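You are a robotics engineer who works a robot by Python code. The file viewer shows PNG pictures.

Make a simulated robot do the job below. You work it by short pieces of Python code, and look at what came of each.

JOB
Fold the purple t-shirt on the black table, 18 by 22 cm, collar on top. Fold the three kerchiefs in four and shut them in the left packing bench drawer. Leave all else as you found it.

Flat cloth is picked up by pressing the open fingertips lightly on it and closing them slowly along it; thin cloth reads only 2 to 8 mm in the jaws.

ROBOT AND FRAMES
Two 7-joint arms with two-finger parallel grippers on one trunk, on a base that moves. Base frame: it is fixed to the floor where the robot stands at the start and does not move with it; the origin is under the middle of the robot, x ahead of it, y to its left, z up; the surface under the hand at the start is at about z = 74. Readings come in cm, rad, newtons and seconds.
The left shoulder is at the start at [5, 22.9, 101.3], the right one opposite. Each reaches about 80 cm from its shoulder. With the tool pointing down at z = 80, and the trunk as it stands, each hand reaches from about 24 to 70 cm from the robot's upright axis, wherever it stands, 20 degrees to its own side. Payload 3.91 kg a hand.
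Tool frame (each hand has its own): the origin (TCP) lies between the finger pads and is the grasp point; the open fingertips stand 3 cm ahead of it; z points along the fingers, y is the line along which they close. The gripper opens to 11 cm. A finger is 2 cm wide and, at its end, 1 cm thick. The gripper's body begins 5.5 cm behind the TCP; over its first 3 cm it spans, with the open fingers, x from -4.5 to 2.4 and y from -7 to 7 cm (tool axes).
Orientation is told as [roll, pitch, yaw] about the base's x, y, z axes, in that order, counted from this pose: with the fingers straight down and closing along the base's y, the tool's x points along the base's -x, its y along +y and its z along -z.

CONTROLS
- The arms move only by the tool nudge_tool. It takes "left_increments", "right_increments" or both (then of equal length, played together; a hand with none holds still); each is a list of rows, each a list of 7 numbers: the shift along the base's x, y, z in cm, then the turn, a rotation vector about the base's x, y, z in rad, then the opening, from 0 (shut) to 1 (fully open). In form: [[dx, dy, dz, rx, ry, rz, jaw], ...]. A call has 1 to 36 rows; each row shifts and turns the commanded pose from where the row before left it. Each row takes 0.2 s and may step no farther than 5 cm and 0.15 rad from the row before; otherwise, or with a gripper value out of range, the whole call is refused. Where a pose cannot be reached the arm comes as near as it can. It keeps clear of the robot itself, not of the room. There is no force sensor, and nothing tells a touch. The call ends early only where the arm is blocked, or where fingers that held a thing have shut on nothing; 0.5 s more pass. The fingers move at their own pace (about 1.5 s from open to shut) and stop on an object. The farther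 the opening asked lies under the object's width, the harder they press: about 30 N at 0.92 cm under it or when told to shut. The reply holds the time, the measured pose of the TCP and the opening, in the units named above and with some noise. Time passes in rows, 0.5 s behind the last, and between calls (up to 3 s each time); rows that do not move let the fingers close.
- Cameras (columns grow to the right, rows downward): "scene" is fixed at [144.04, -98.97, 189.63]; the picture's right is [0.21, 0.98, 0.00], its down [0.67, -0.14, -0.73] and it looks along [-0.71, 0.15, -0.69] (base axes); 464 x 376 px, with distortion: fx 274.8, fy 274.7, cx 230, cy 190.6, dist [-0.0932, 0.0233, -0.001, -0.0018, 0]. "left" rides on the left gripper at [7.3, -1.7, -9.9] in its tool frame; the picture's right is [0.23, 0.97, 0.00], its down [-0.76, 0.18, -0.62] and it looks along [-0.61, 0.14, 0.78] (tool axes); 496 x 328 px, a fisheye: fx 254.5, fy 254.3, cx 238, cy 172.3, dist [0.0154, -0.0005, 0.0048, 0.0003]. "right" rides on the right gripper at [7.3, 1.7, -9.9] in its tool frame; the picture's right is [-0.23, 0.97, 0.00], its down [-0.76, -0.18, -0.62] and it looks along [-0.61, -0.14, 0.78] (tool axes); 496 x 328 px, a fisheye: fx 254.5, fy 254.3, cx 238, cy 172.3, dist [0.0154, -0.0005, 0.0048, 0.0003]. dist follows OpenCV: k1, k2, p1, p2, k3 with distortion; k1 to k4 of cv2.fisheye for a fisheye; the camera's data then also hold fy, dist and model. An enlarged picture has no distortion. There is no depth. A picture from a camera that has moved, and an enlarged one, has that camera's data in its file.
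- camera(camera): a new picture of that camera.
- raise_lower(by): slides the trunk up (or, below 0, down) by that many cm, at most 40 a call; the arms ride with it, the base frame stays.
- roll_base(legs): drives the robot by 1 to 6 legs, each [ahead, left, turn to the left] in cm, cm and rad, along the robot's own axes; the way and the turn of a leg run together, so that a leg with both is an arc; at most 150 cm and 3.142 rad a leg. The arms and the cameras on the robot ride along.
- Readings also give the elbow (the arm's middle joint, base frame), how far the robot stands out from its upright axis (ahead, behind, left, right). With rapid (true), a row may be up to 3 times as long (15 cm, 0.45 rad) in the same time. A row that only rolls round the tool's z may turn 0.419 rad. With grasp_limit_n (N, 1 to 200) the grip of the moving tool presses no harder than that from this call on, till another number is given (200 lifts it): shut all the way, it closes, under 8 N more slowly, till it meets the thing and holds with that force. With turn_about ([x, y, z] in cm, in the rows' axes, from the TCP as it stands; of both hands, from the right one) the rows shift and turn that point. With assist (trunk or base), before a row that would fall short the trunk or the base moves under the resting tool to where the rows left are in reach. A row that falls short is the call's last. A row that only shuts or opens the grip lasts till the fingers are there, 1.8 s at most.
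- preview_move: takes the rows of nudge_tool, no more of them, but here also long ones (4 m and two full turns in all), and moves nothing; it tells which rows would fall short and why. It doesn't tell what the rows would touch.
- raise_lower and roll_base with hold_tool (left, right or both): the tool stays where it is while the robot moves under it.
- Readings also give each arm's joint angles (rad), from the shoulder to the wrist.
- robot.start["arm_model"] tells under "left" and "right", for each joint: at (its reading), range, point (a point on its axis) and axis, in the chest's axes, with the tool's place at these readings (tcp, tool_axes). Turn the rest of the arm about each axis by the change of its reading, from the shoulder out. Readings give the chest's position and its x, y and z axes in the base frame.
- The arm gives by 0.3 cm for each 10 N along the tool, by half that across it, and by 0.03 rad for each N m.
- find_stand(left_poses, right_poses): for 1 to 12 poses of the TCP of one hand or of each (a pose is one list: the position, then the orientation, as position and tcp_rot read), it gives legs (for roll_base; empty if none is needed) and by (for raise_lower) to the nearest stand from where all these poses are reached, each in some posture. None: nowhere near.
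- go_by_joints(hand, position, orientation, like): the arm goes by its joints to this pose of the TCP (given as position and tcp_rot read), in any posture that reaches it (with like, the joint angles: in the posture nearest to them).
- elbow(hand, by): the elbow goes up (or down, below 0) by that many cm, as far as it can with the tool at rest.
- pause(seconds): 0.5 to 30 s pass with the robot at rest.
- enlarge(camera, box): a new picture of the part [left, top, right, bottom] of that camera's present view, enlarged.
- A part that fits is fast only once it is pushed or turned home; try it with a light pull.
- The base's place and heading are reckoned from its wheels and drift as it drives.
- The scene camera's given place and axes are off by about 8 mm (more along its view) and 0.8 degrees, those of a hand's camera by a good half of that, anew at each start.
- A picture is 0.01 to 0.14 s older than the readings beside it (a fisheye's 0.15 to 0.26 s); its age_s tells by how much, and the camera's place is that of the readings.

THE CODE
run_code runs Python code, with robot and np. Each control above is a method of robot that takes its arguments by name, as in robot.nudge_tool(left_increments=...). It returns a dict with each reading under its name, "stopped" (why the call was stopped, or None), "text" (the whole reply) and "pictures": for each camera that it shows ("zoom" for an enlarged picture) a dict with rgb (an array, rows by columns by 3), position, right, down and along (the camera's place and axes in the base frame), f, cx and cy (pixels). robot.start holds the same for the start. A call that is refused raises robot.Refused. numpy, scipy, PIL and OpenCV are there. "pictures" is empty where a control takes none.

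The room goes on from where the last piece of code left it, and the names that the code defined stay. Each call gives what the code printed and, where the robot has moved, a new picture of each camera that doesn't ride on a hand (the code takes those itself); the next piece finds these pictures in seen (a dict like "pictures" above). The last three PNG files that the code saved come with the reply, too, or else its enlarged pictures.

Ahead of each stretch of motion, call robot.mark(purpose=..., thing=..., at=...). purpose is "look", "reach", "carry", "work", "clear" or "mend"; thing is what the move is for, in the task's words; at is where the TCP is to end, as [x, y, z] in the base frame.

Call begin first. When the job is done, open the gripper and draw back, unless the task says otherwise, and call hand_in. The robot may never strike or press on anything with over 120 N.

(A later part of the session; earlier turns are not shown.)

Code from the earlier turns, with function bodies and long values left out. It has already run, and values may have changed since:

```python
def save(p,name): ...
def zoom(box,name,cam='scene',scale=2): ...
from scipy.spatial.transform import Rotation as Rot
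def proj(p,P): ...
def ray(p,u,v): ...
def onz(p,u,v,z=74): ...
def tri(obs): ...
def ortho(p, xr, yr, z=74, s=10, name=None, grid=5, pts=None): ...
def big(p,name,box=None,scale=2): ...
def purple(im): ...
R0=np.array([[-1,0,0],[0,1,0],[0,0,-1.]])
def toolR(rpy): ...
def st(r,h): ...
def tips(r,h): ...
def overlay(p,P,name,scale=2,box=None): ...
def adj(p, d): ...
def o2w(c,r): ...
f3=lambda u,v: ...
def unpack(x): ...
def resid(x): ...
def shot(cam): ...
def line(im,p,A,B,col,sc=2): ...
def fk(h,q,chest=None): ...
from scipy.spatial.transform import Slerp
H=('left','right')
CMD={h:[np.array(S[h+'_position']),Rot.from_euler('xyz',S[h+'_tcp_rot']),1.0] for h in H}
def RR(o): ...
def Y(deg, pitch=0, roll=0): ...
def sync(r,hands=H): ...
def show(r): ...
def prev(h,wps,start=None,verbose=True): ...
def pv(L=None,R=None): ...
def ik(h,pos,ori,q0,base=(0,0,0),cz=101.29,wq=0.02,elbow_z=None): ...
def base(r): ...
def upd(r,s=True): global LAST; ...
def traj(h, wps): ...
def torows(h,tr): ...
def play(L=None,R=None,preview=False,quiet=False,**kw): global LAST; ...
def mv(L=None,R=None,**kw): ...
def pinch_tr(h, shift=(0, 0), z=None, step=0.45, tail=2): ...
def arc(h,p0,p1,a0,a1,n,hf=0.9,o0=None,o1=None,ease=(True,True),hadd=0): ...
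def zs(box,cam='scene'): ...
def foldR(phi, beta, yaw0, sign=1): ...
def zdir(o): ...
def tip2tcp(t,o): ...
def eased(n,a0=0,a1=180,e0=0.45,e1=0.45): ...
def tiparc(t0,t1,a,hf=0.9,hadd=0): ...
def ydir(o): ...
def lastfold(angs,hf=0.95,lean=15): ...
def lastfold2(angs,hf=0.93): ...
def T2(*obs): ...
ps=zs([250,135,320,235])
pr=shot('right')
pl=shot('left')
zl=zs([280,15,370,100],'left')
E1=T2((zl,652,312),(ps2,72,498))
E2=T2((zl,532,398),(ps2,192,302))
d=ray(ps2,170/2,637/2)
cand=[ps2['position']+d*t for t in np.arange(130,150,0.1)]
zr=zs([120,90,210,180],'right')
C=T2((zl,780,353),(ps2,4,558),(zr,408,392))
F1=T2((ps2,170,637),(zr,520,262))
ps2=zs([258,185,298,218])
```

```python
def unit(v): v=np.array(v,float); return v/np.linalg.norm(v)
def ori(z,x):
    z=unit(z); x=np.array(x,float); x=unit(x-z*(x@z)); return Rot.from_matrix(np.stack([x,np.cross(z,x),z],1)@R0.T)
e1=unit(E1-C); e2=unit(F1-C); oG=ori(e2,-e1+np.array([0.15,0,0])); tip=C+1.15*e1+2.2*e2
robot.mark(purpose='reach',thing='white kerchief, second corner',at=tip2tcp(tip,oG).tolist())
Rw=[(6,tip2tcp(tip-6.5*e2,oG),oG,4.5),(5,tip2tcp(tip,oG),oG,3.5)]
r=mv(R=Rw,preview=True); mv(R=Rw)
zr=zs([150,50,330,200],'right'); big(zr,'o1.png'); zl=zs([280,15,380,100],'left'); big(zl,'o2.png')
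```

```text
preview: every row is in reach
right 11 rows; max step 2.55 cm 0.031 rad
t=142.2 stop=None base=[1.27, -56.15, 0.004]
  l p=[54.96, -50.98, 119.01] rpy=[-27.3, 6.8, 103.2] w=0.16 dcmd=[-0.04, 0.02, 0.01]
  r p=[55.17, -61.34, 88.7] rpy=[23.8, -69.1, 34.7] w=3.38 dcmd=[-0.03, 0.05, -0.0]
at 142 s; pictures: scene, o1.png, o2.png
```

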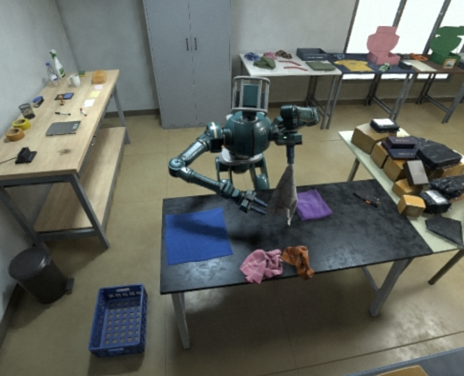

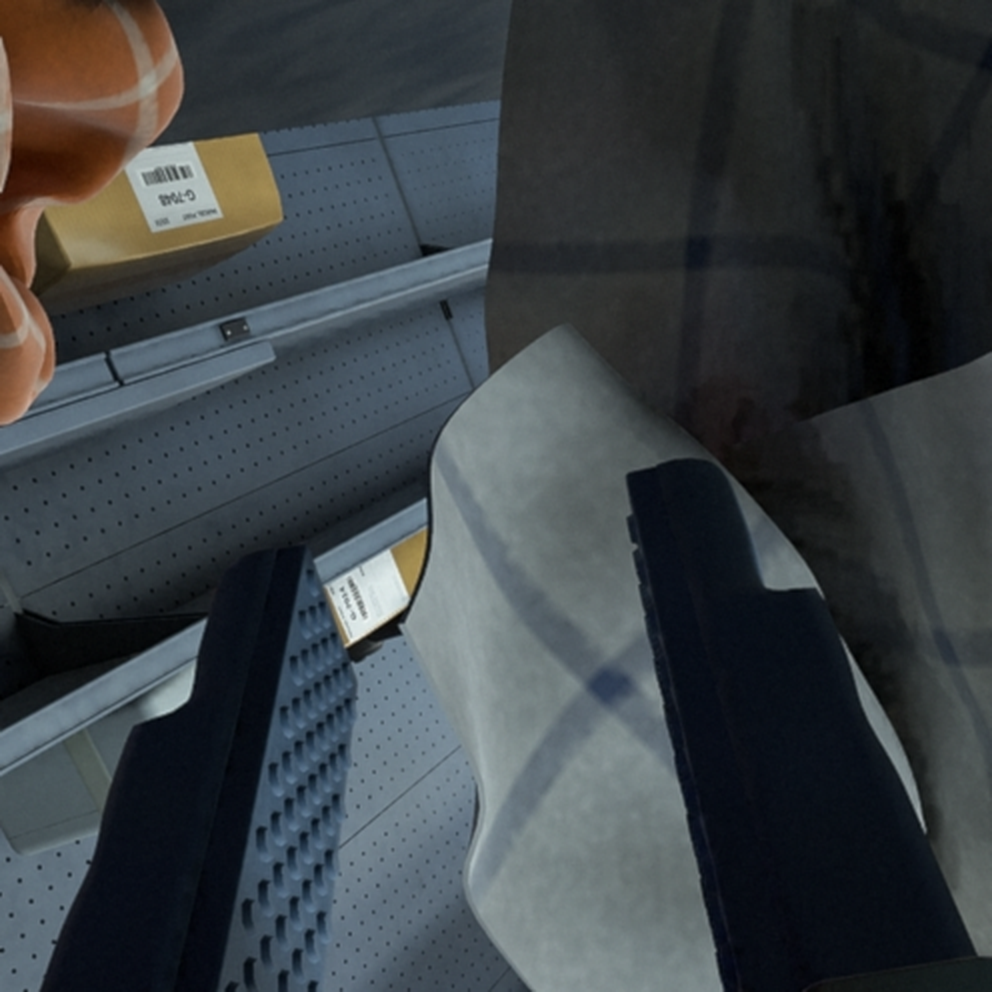

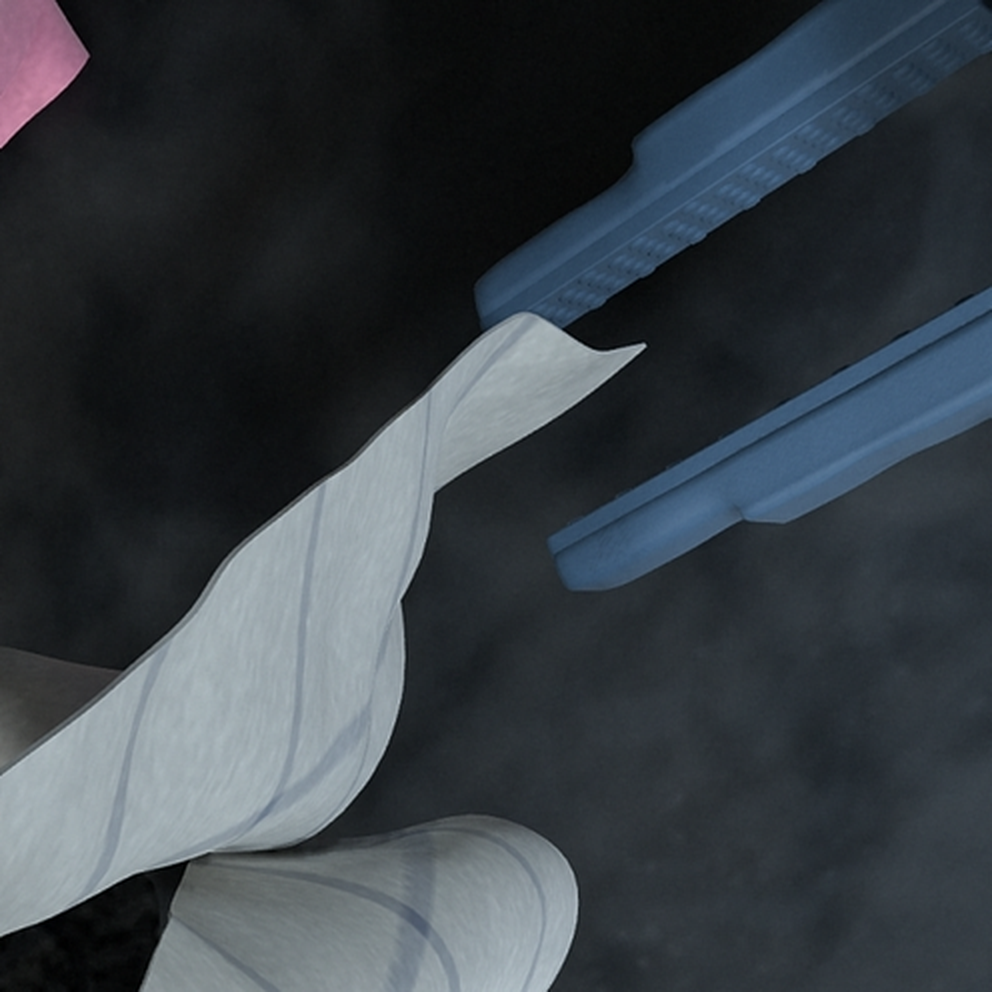

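```python
mv(R=[(3,None,None,1.3),(1,None,None,0),(1,None,None,0)])
def tipof(h): return CMD[h][0]+3*zdir(CMD[h][1])
def spread(tL1,tR1,oL1,oR1,n):
    tL0,tR0=tipof('left'),tipof('right'); tL1=np.array(tL1,float); tR1=np.array(tR1,float)
    m0,m1=(tL0+tR0)/2,(tL1+tR1)/2; d0,d1=tL0-tR0,tL1-tR1; l0,l1=np.linalg.norm(d0),np.linalg.norm(d1)
    ax=np.cross(d0,d1); ang=np.arctan2(np.linalg.norm(ax),d0@d1); ax=ax/(np.linalg.norm(ax)+1e-9)
    sL=Slerp([0,1],Rot.concatenate([CMD['left'][1],oL1])); sR=Slerp([0,1],Rot.concatenate([CMD['right'][1],oR1])); L=[];R=[]
    for s in eased(n,0,1):
        s=float(np.clip(s,0,1)); d=Rot.from_rotvec(ax*ang*s).apply(d0/l0)*(l0+(l1-l0)*s-1.2*np.sin(np.pi*s)); m=m0+(m1-m0)*s
        L.append((tip2tcp(m+d/2,sL(s)),sL(s),0)); R.append((tip2tcp(m-d/2,sR(s)),sR(s),0))
    return L,R
print(np.linalg.norm(tipof('left')-tipof('right')))
L_,R_=spread([38,-43.9,111],[38,-73.1,111],Y(90,-10),Y(90,-10),16)
r=play(L=L_,R=R_,preview=True)
```

```text
t=144.2 stop=None base=[1.27, -56.15, 0.004]
  l p=[54.96, -50.98, 119.01] rpy=[-27.3, 6.8, 103.2] w=0.16 dcmd=[-0.04, 0.02, 0.01]
  r p=[55.17, -61.35, 88.69] rpy=[23.8, -69.1, 34.8] w=0.16 dcmd=[-0.03, 0.04, -0.01]
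29.69698701314272
preview: every row is in reach
left 16 rows; max step 1.58 cm 0.032 rad
right 16 rows; max step 2.66 cm 0.109 rad
at 145 s; pictures: scene
```

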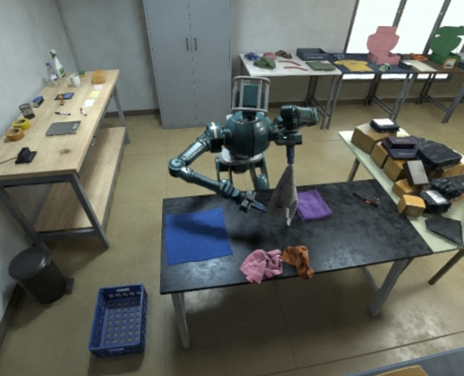

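```python
robot.mark(purpose='work',thing='white kerchief, spread it',at=[37.5,-73.1,114])
play(L=L_,R=R_)
ps=zs([215,120,315,220]); big(ps,'o1.png'); pr=shot('right'); big(pr,'o2.png'); pl=shot('left'); big(pl,'o3.png')
```

```text
t=148.3 stop=None base=[1.27, -56.15, 0.004]
  l p=[37.47, -43.89, 113.99] rpy=[-9.8, 0.2, 89.9] w=0.16 dcmd=[-0.01, 0.01, 0.04]
  r p=[37.42, -73.07, 113.94] rpy=[-10.1, 0.1, 89.8] w=0.16 dcmd=[-0.06, 0.03, -0.01]
at 150 s; pictures: scene, o1.png, o2.png, o3.png
```

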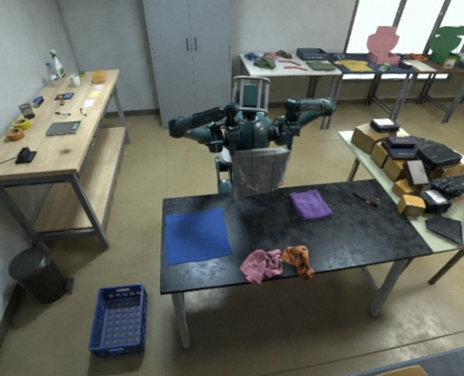

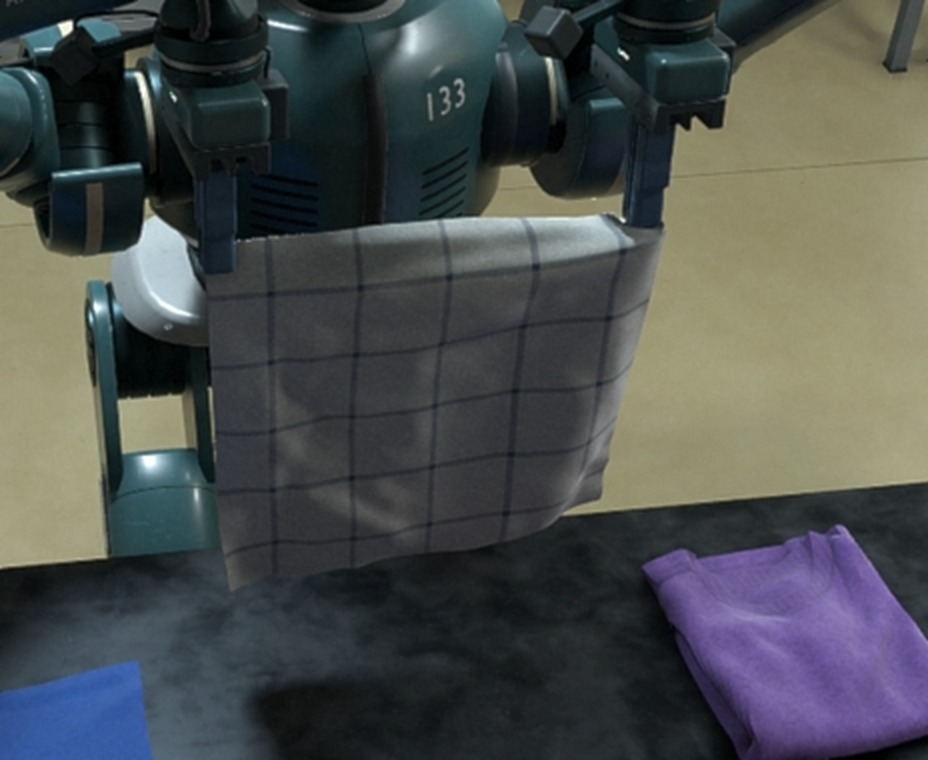

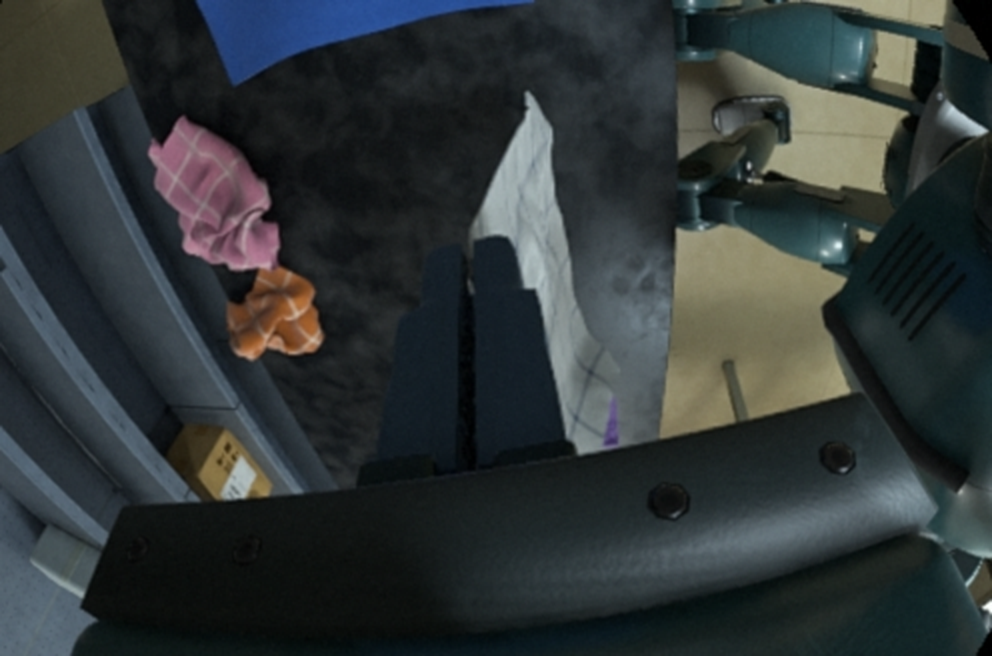

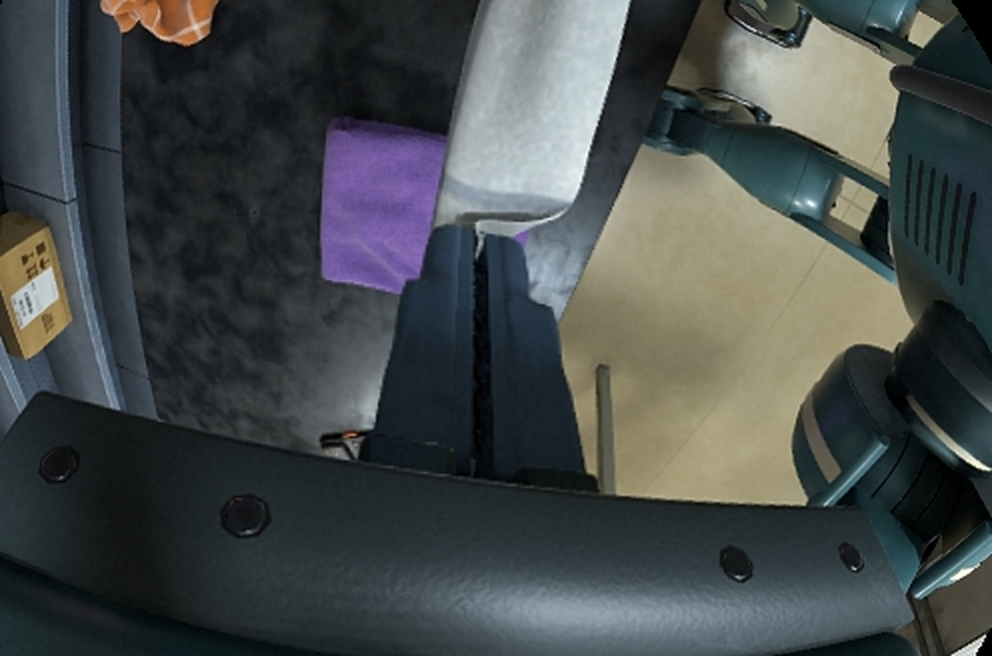

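```python
p1=zs([272,138,302,163]); big(p1,'o1.png'); zl=zs([190,50,310,150],'left'); big(zl,'o2.png'); zr=zs([210,30,340,240],'right'); big(zr,'o3.png')
T2((ps,232,590),(pr,528,92))
```

```text
[ 38.96 -71.76  82.33] [0.04 0.04]
at 150 s; pictures: o1.png, o2.png, o3.png
```

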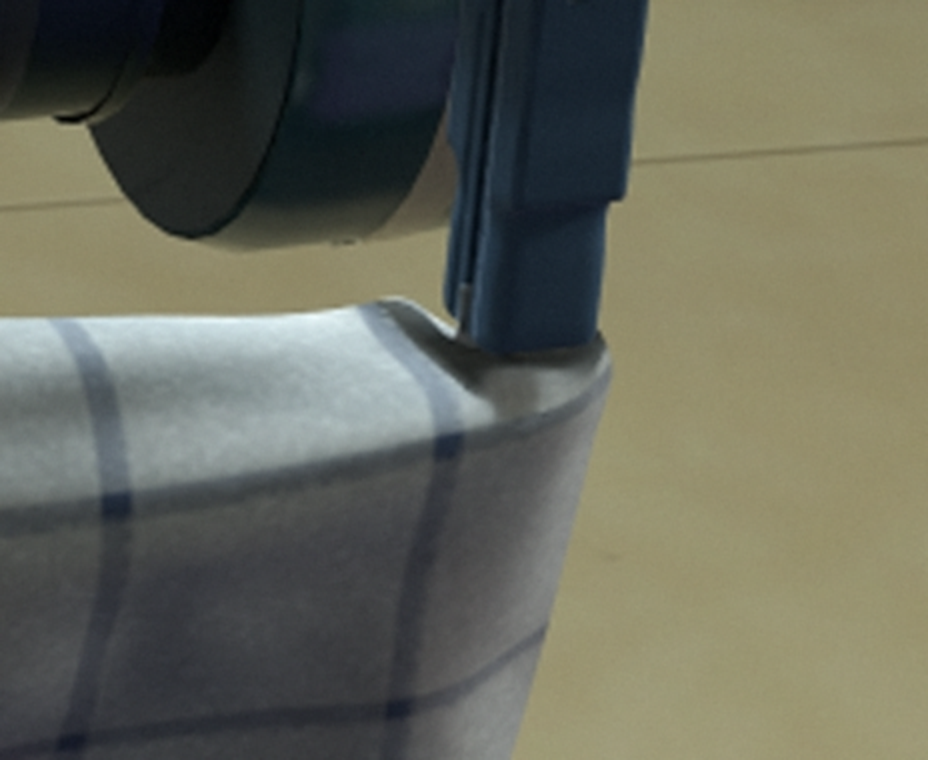

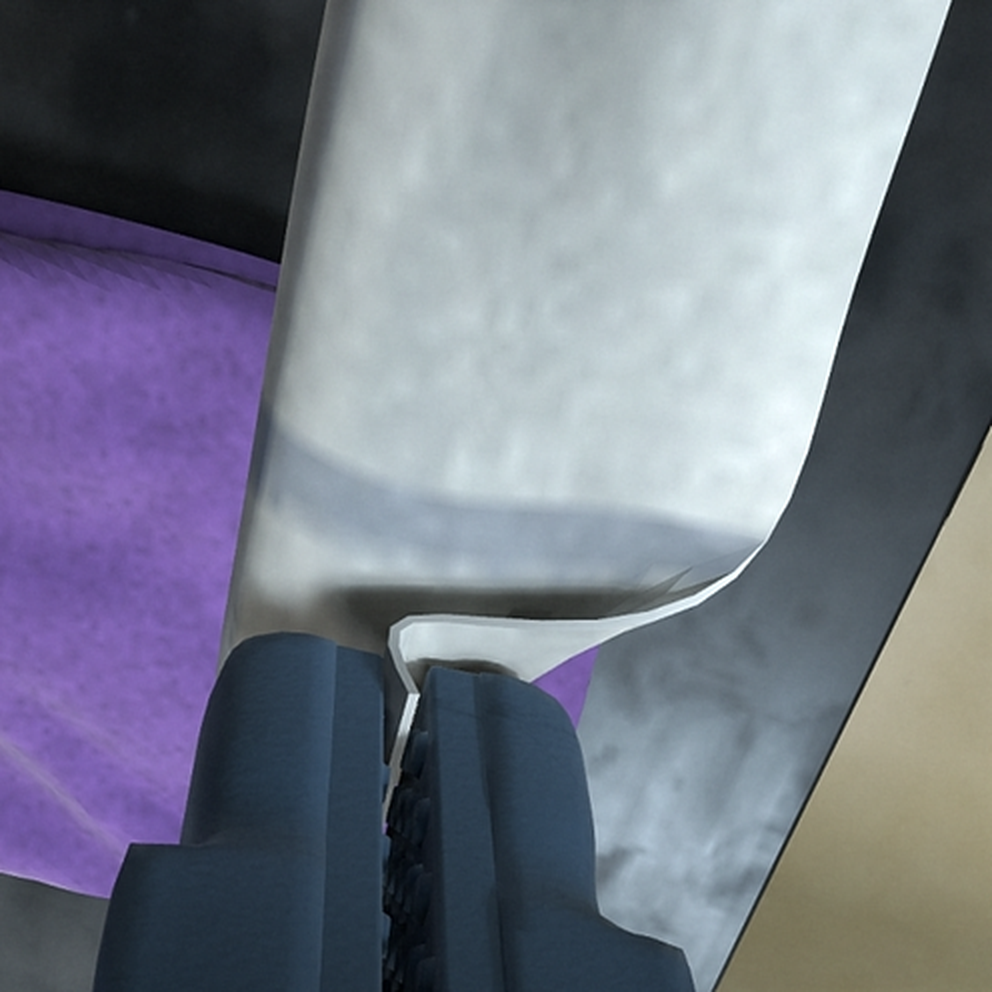

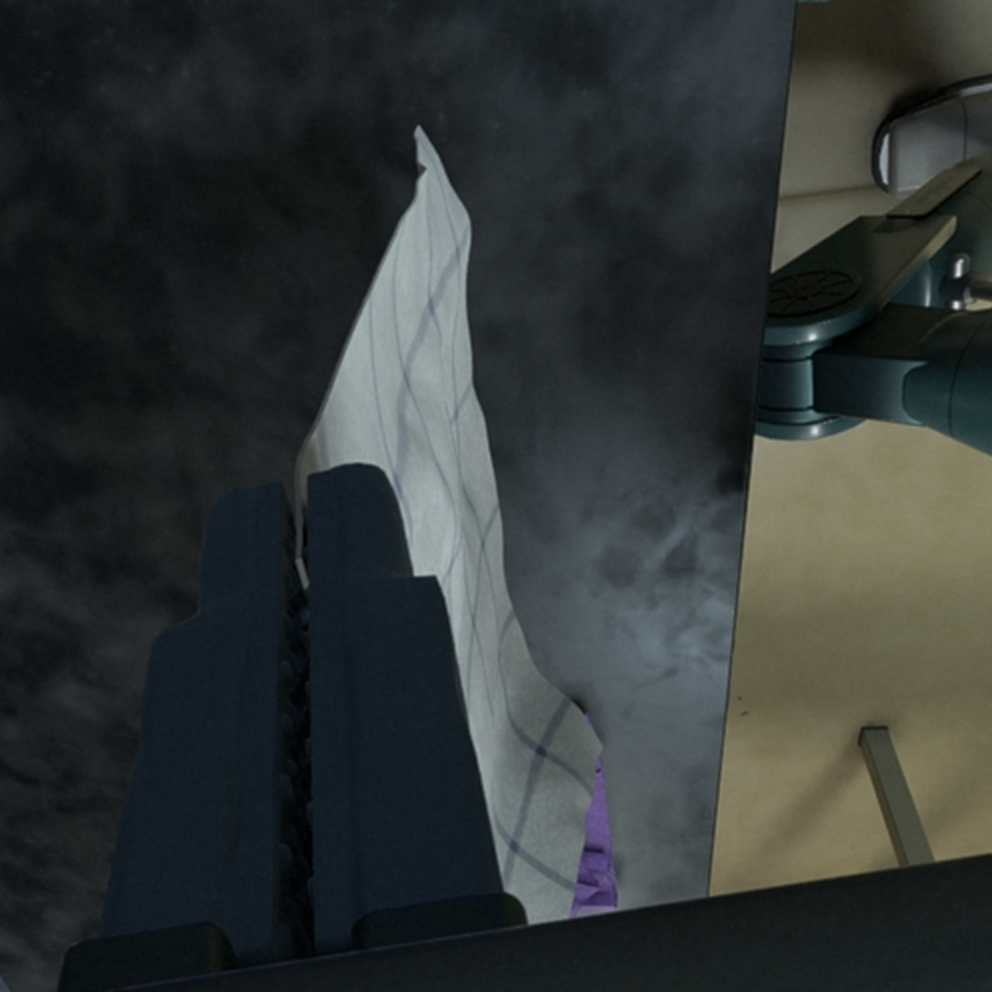

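```python
robot.mark(purpose='work',thing='white kerchief, draw it flat onto the table',at=[51,-73.1,92])
r=upd(robot.roll_base(legs=[[-10,-2,0]]))
def tmv(L=None,R=None,**kw):
    f=lambda W,h: None if W is None else [(w[0],tip2tcp(w[1],w[2]),w[2],(w[3] if len(w)>3 else None)) for w in W]
    return mv(f(L,'left'),f(R,'right'),**kw)
yl,yr=-44.0,-73.2
path=[(4,23.5,107,0),(4,24,97,5),(6,36,93,12),(6,48,89.5,12)]
Lw=[(n,[x,yl,z],Y(90,p,-25)) for n,x,z,p in path]; Rw=[(n,[x,yr,z],Y(90,p)) for n,x,z,p in path]
r=tmv(L=Lw,R=Rw,preview=True)
```

```text
t=151.3 stop=None base=[-9.04, -57.91, 0.002]
  l p=[27.44, -45.99, 113.95] rpy=[-10.1, -0.1, 90.0] w=0.16 dcmd=[0.0, 0.0, 0.0]
  r p=[27.4, -75.16, 113.94] rpy=[-10.2, 0.0, 89.7] w=0.16 dcmd=[0.0, 0.0, 0.0]
preview: every row is in reach
left 20 rows; max step 3.01 cm 0.118 rad
right 20 rows; max step 3.01 cm 0.045 rad
at 152 s; pictures: scene
```

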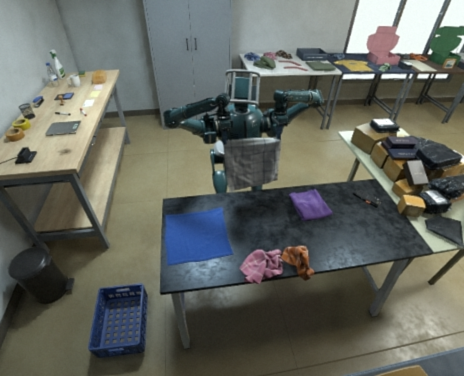

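```python
tmv(L=Lw,R=Rw)
ps=zs([215,150,315,230]); big(ps,'o1.png'); pr=shot('right'); big(pr,'o2.png'); pl=shot('left'); big(pl,'o3.png')
```

```text
t=158.9 stop=None base=[-9.09, -57.92, 0.002]
  l p=[48.6, -42.77, 92.1] rpy=[12.0, 25.0, 90.0] w=0.16 dcmd=[-0.02, -0.01, -0.06]
  r p=[48.62, -73.11, 92.37] rpy=[11.9, -0.1, 89.9] w=0.16 dcmd=[-0.0, 0.09, -0.06]
at 160 s; pictures: scene, o1.png, o2.png, o3.png
```

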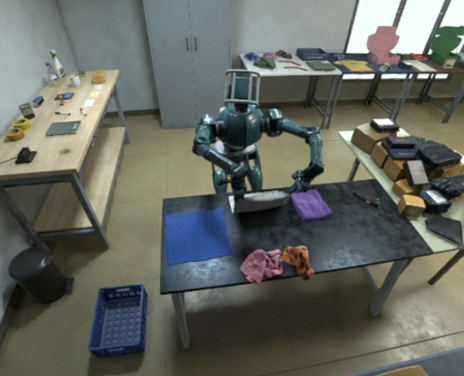

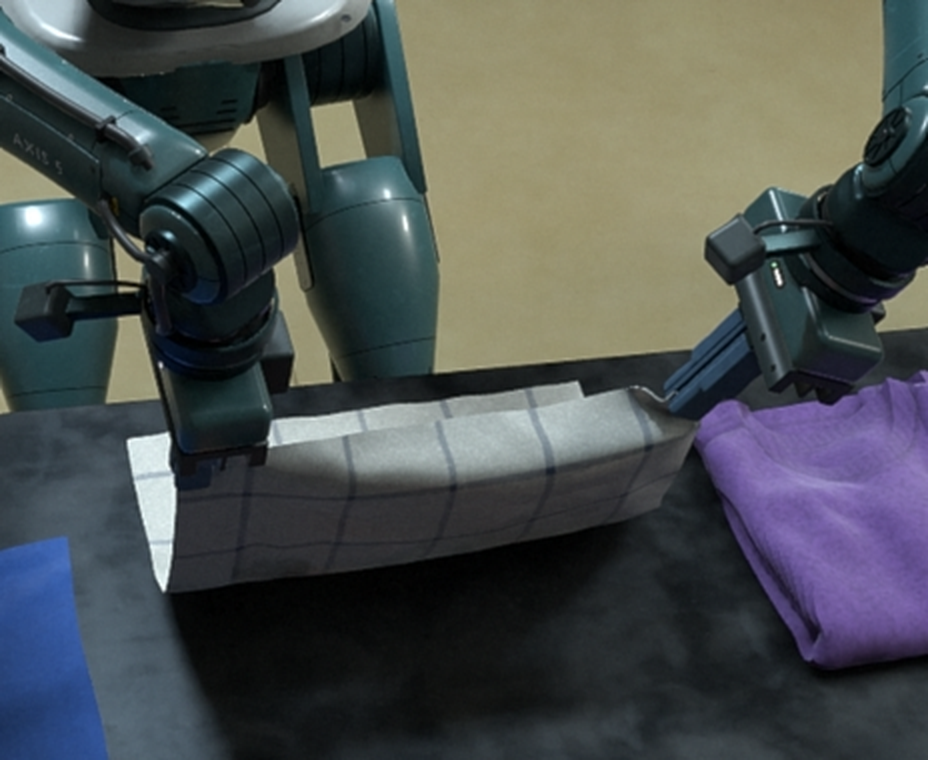

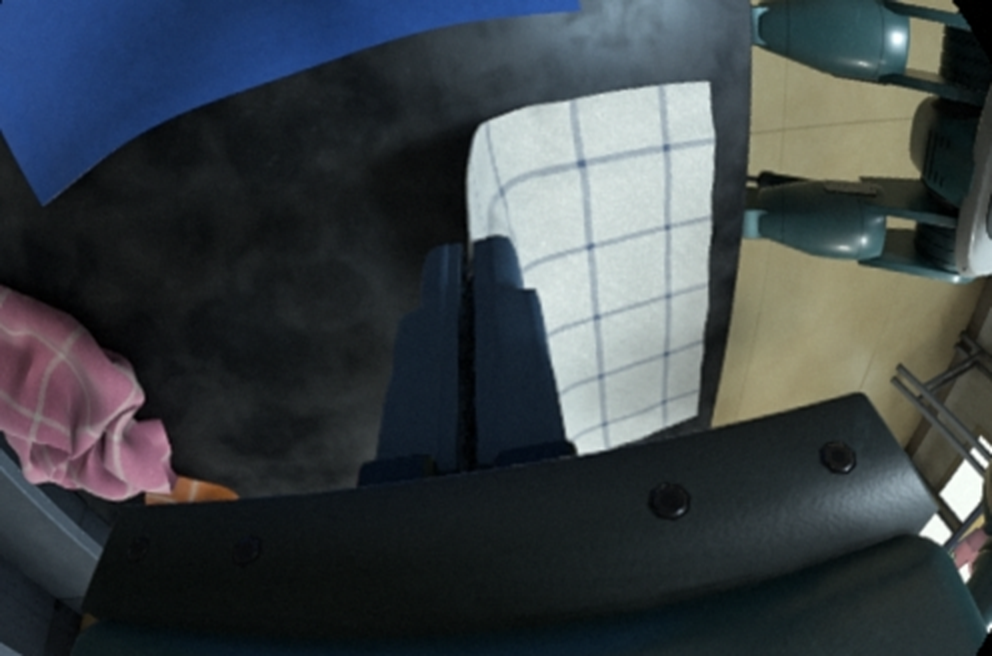

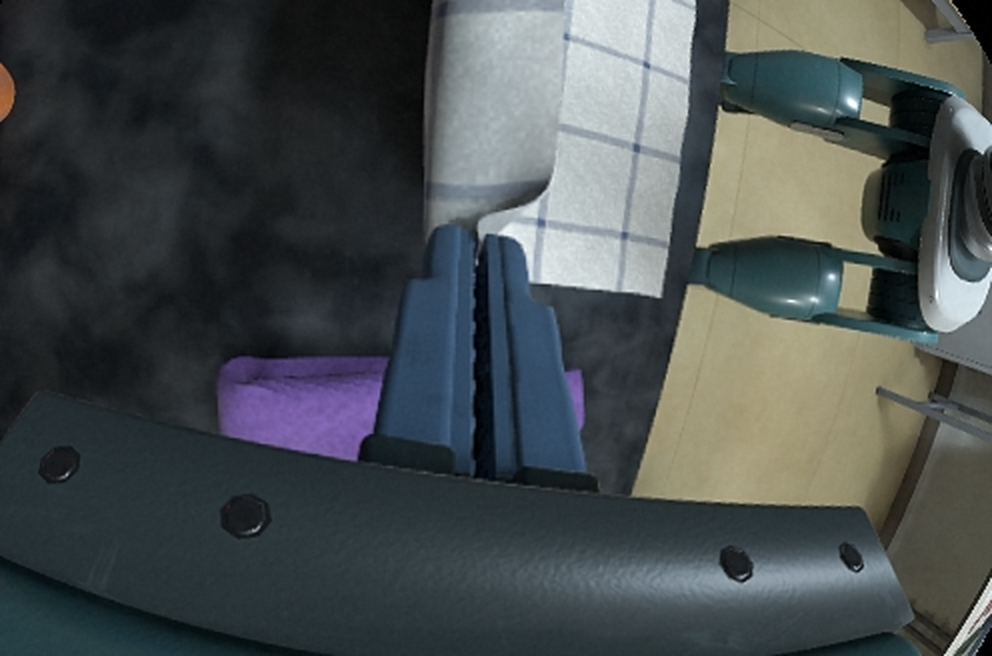

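```python
def Z2(p,u,v,z=74.1): 
    X=onz(p,u/2-0.25,v/2-0.25,z); print(X.round(2)); return X
cR=Z2(pr,709,81); cL=Z2(pl,662,297); Z2(pr,698,416); Z2(ps,127,438); Z2(ps,579,381); Z2(pr,661,85); Z2(pr,574,99); Z2(pl,622,292); Z2(pl,538,285)
ortho(pr,(22,55),(-80,-36),z=74.1,s=18,name='o1.png',grid=2); ortho(pl,(22,55),(-80,-36),z=74.1,s=18,name='o2.png',grid=2)
```

```text
[ 29.41 -72.82  74.1 ]
[ 29.75 -41.78  74.1 ]
[ 29.49 -41.87  74.1 ]
[ 29.08 -73.07  74.1 ]
[ 29.77 -41.95  74.1 ]
[ 33.   -73.06  74.1 ]
[ 38.75 -73.25  74.1 ]
[ 33.1  -41.82  74.1 ]
[ 39.16 -41.73  74.1 ]
at 160 s; pictures: o1.png, o2.png
```

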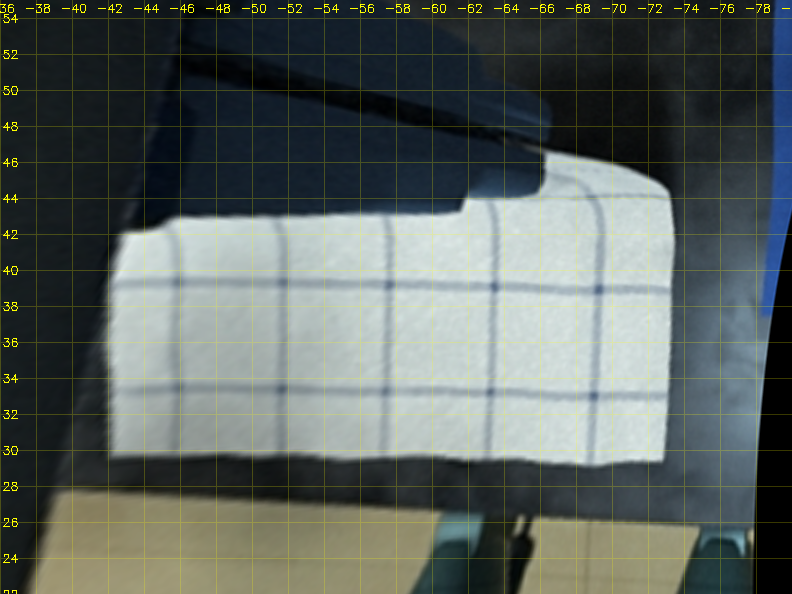

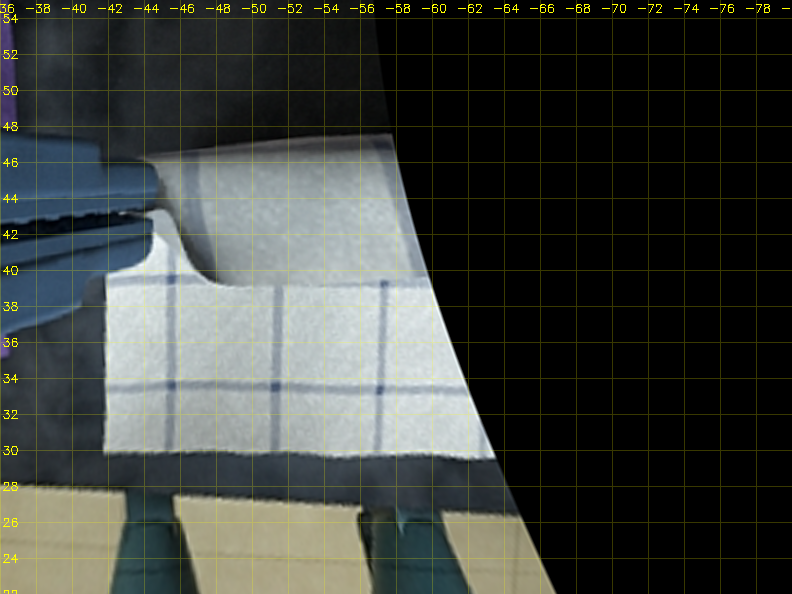

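```python
robot.mark(purpose='work',thing='white kerchief, first fold',at=[29.4,-71.8,77.4])
path=[(4,43.5,87.0,-8),(4,37.8,84.5,-26),(4,33.6,80.3,-42),(4,31.8,75.8,-52)]
Lw=[(n,[x+0.6*(i+1)/4,-44+1.2*(i+1)/4,z],Y(90,p,-25+3*(i+1))) for i,(n,x,z,p) in enumerate(path)]; Rw=[(n,[x,-73.2+1.4*(i+1)/4,z],Y(90,p)) for i,(n,x,z,p) in enumerate(path)]
r=tmv(L=Lw,R=Rw,preview=True)
if 'short' not in r['text']:
    tmv(L=Lw,R=Rw)
    ps=zs([215,170,305,230]); big(ps,'o1.png'); pr=shot('right'); big(pr,'o2.png'); pl=shot('left'); big(pl,'o3.png')
```

```text
preview: every row is in reach
left 16 rows; max step 1.81 cm 0.088 rad
right 16 rows; max step 1.86 cm 0.087 rad
t=163.5 stop=None base=[-9.09, -57.92, 0.002]
  l p=[29.96, -42.33, 77.64] rpy=[-51.9, 13.1, 89.9] w=0.16 dcmd=[-0.08, 0.05, 0.04]
  r p=[29.44, -71.74, 77.67] rpy=[-52.0, -0.1, 90.2] w=0.16 dcmd=[0.0, 0.06, 0.02]
at 164 s; pictures: scene, o1.png, o2.png, o3.png
```

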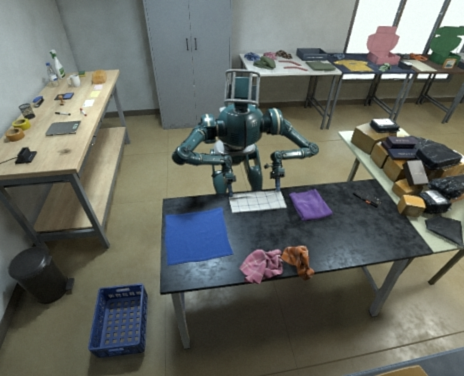

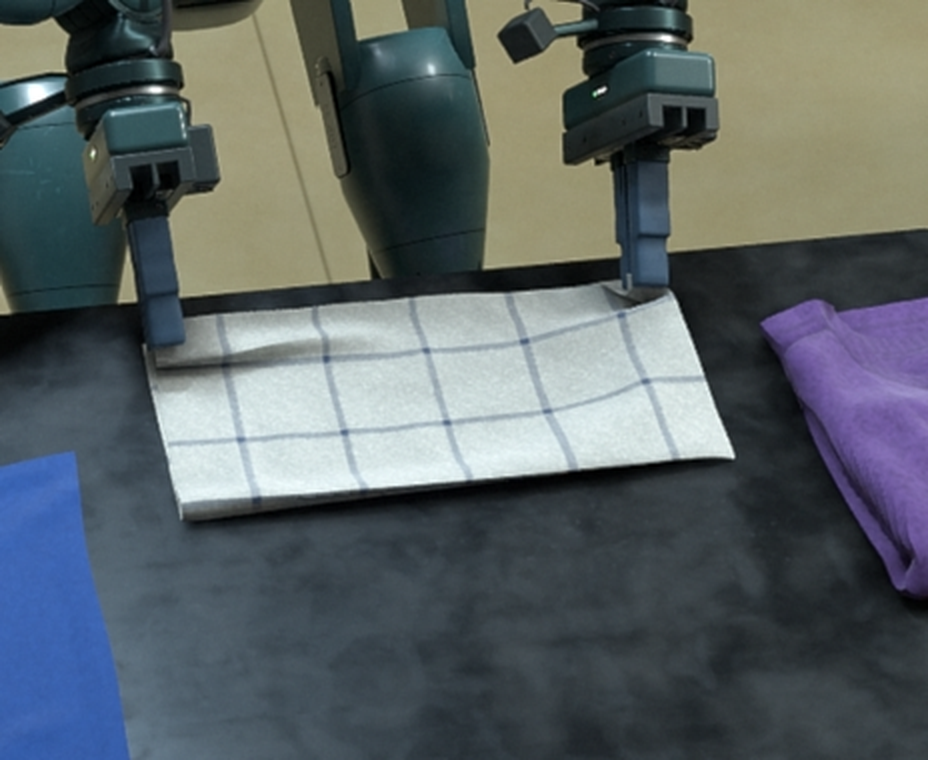

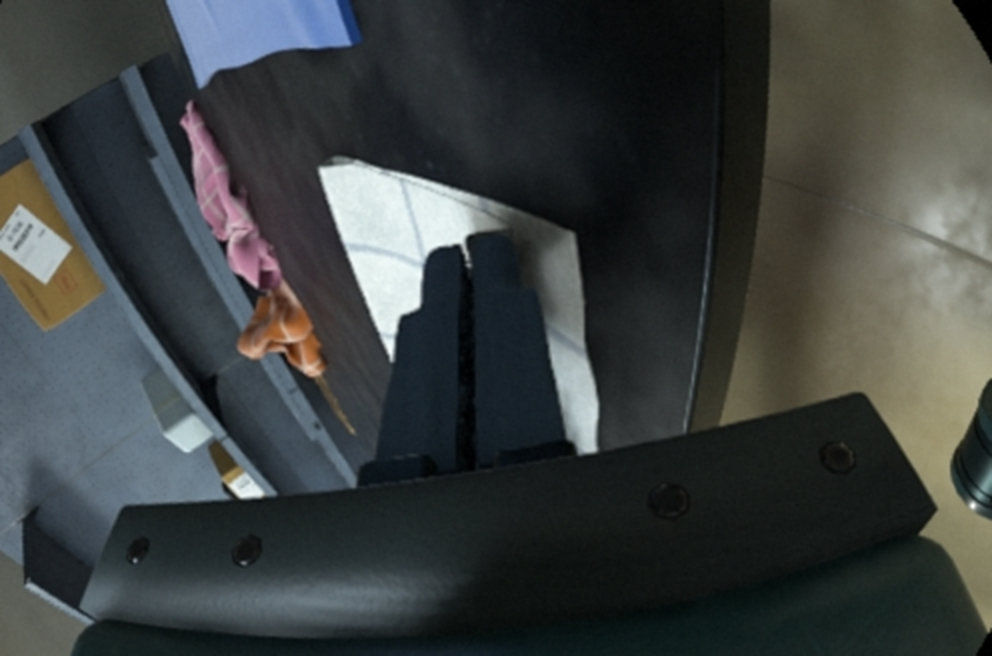

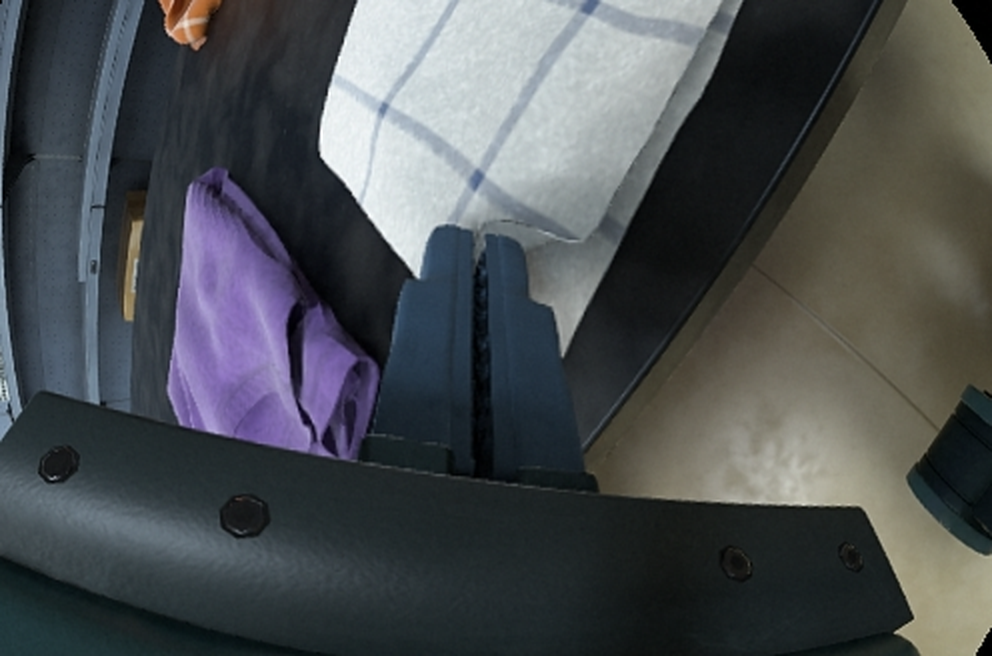

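```python
robot.mark(purpose='clear',thing='white kerchief',at=[30,-70,85])
def rel(h,d1,d2,o2):
    t=tipof(h); o=CMD[h][1]
    return [(2,t+[0.2,0,0.5],o,1.6),(4,t+np.array(d1),o,1.6),(5,t+np.array(d2),o2,1.6)]
tmv(L=rel('left',[-3.8,0.6,1.6],[-1,-2,7],Y(90,-25)),R=rel('right',[-3.8,0,1.6],[-1,2,7],Y(90,-25)))
ps=zs([215,170,305,230]); big(ps,'o1.png'); pr=shot('right'); pl=shot('left')
ortho(pr,(22,55),(-80,-36),z=74.3,s=18,name='o2.png',grid=2); ortho(ps,(22,55),(-80,-36),z=74.3,s=18,name='o3.png',grid=2)
```

```text
STOP time: 164.6
left_position: [29.99, -42.33, 78.16]
left_tcp_rot: [-0.904, 0.229, 1.569]
left_grip_width: 1.59
left_joint angles: [0.447, 0.906, -0.974, 2.51, 0.07, -1.386, 2.958]
left_elbow: [5.91, -11.72, 83.51]
left hand out of reach, approached as far as the arm can: row 3 (row 3: joint 4 at its end (1 is at the shoulder); short by 0.4 cm and 0.0 rad)
right_position: [29.03, -71.83, 78.42]
right_tcp_rot: [-0.907, 0.0, 1.575]
right_grip_width: 1.59
right_joint angles: [1.688, 0.625, -2.239, 2.505, 0.298, -1.581, 0.559]
right_elbow: [22.41, -97.61, 103.2]
left joints allow a turn about the tool's z of: [6.283, -1.047]
right joints allow a turn about the tool's z of: [4.189, -4.014]
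trunk travel left (down, up): [-23.4, 26.9]
robot x, y, heading: [-9.09, -57.92, 0.002]
stands out: [42.0, 30.0, 53.0, 47.0]
chest position: [-8.8, -57.99, 101.39]
chest axes: [[1.0, 0.0036, 0.0], [-0.0036, 1.0, 0.0], [0.0, 0.0, 1.0]]
t=164.6 stop=None base=[-9.09, -57.92, 0.002]
  l p=[29.99, -42.33, 78.16] rpy=[-51.8, 13.1, 89.9] w=1.59 dcmd=[-0.14, 2.47, -7.36]
  r p=[29.03, -71.83, 78.42] rpy=[-52.0, 0.0, 90.2] w=1.59 dcmd=[-0.5, -2.03, -7.1]
Traceback (most recent call last):
  File "code77", line 6, in <module>
    tmv(L=rel('left',[-3.8,0.6,1.6],[-1,-2,7],Y(90,-25)),R=rel('right',[-3.8,0,1.6],[-1,2,7],Y(90,-25)))
    ~~~^^^^^^^^^^^^^^^^^^^^^^^^^^^^^^^^^^^^^^^^^^^^^^^^^^^^^^^^^^^^^^^^^^^^^^^^^^^^^^^^^^^^^^^^^^^^^^^^^
  File "code73", line 6, in tmv
    return mv(f(L,'left'),f(R,'right'),**kw)
  File "code15", line 41, in mv
    return play(traj('left',L) if L else None,traj('right',R) if R else None,**kw)
  File "code15", line 37, in play
    print('STOP',r['text']); show(r); sync(r,list(part)); raise RuntimeError('stopped')
                                                          ^^^^^^^^^^^^^^^^^^^^^^^^^^^^^
RuntimeError: stopped
at 165 s; pictures: scene
```

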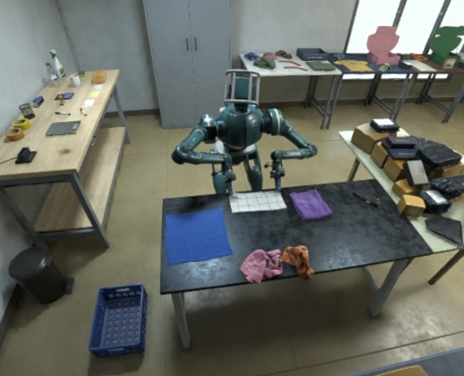

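```python
for h in H: CMD[h][2]=1.6/11
r=upd(robot.roll_base(legs=[[-13,0,0]]))
ps=zs([215,170,305,230]); big(ps,'o1.png'); pr=shot('right'); pl=shot('left')
ortho(pl,(22,55),(-80,-36),z=74.3,s=18,name='o2.png',grid=2); ortho(ps,(22,55),(-80,-36),z=74.3,s=18,name='o3.png',grid=2)
print(r['left_joint angles'],r['right_joint angles'])
```

```text
t=168.2 stop=None base=[-21.23, -58.18, 0.008]
  l p=[17.23, -42.28, 78.16] rpy=[-51.8, 13.1, 90.0] w=1.59 dcmd=[0.0, 0.0, 0.0]
  r p=[16.34, -71.78, 78.38] rpy=[-52.0, 0.0, 90.3] w=1.59 dcmd=[0.0, 0.0, 0.0]
[0.447, 0.906, -0.974, 2.51, 0.07, -1.386, 2.958] [1.686, 0.623, -2.239, 2.505, 0.298, -1.581, 0.559]
at 168 s; pictures: scene, o1.png, o2.png, o3.png
```

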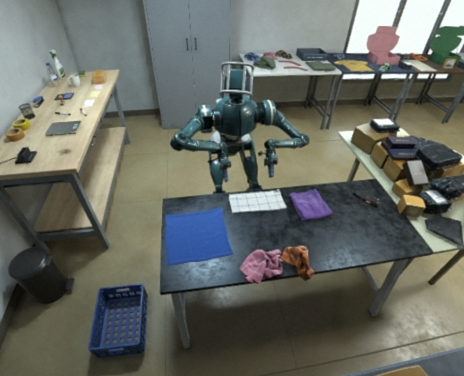

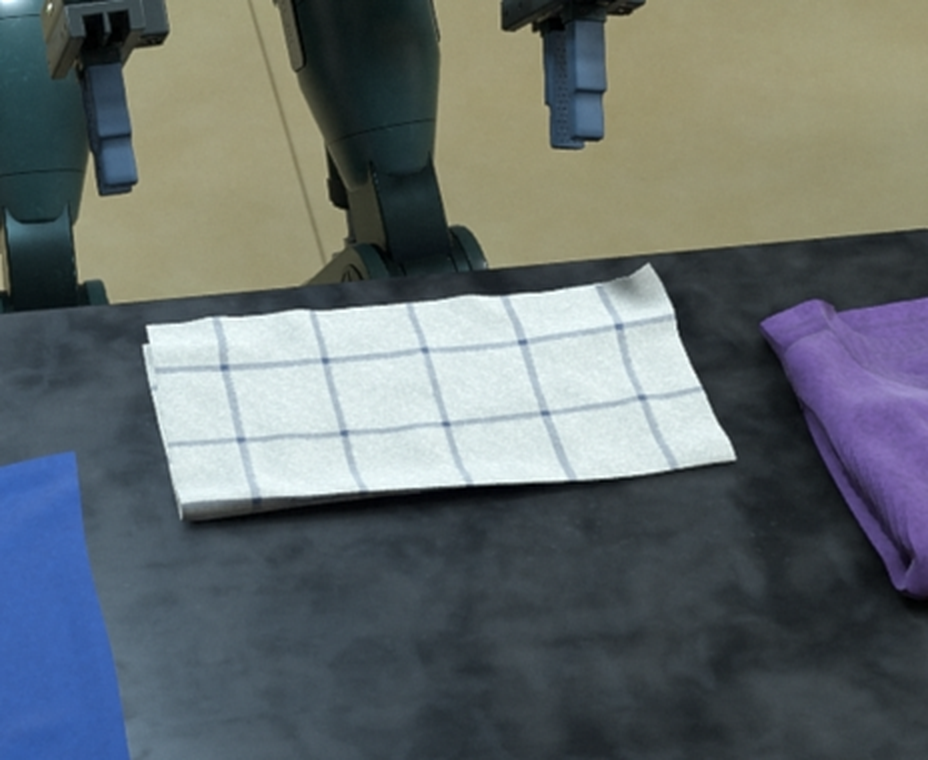

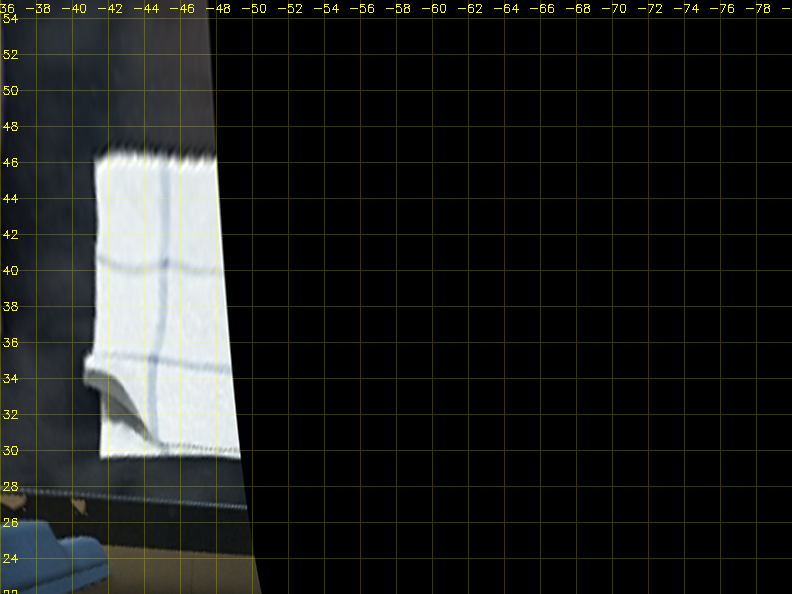

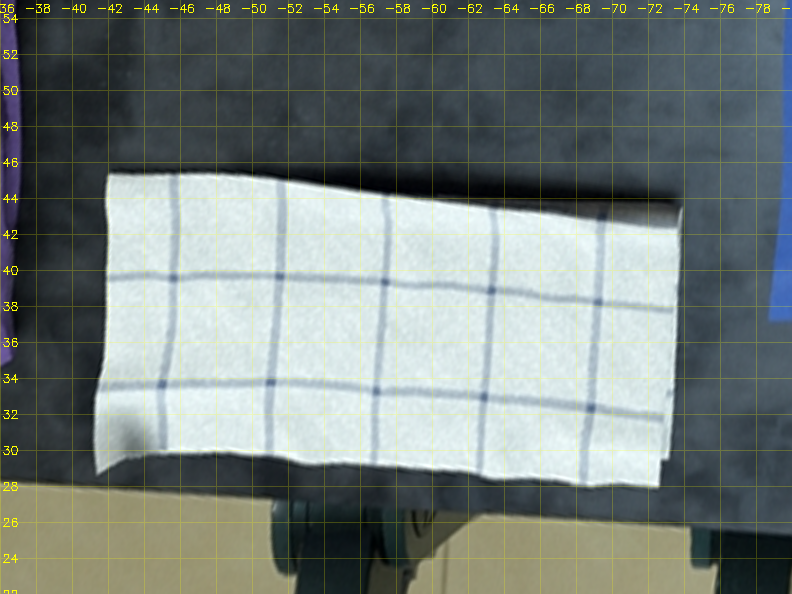

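```python
robot.mark(purpose='reach',thing='white kerchief, fingertips on it',at=[37.5,-68,77.1])
oL=Y(90,0,-35); oR=Y(90)
Lw=[(5,[27,-46,83],Y(90,-28,-22),5),(5,[37.3,-53.5,79],oL,6),(4,[37.8,-54,74.75],oL,6)]
Rw=[(5,[26,-70,83],Y(90,-28),5),(5,[36.8,-68,79],oR,6),(4,[37.3,-68,74.0],oR,6)]
r=tmv(L=Lw,R=Rw,preview=True)
if 'short' not in r['text']:
    r=tmv(L=Lw,R=Rw); print(r['left_joint angles'],r['left_elbow'])
    ps=zs([215,160,305,230]); big(ps,'o1.png')
```

```text
preview: every row is in reach
left 14 rows; max step 3.56 cm 0.108 rad
right 14 rows; max step 3.24 cm 0.098 rad
t=171.8 stop=None base=[-21.26, -58.18, 0.008]
  l p=[37.75, -52.31, 77.29] rpy=[-0.3, 35.0, 89.7] w=5.80 dcmd=[-0.05, -0.03, 0.08]
  r p=[37.25, -67.98, 77.14] rpy=[0.0, -0.2, 90.2] w=5.98 dcmd=[-0.05, 0.02, 0.14]
[1.021, 0.178, -0.634, 1.0, 1.192, -1.555, 2.051] [10.29, -30.7, 86.72]
at 172 s; pictures: scene, o1.png
```

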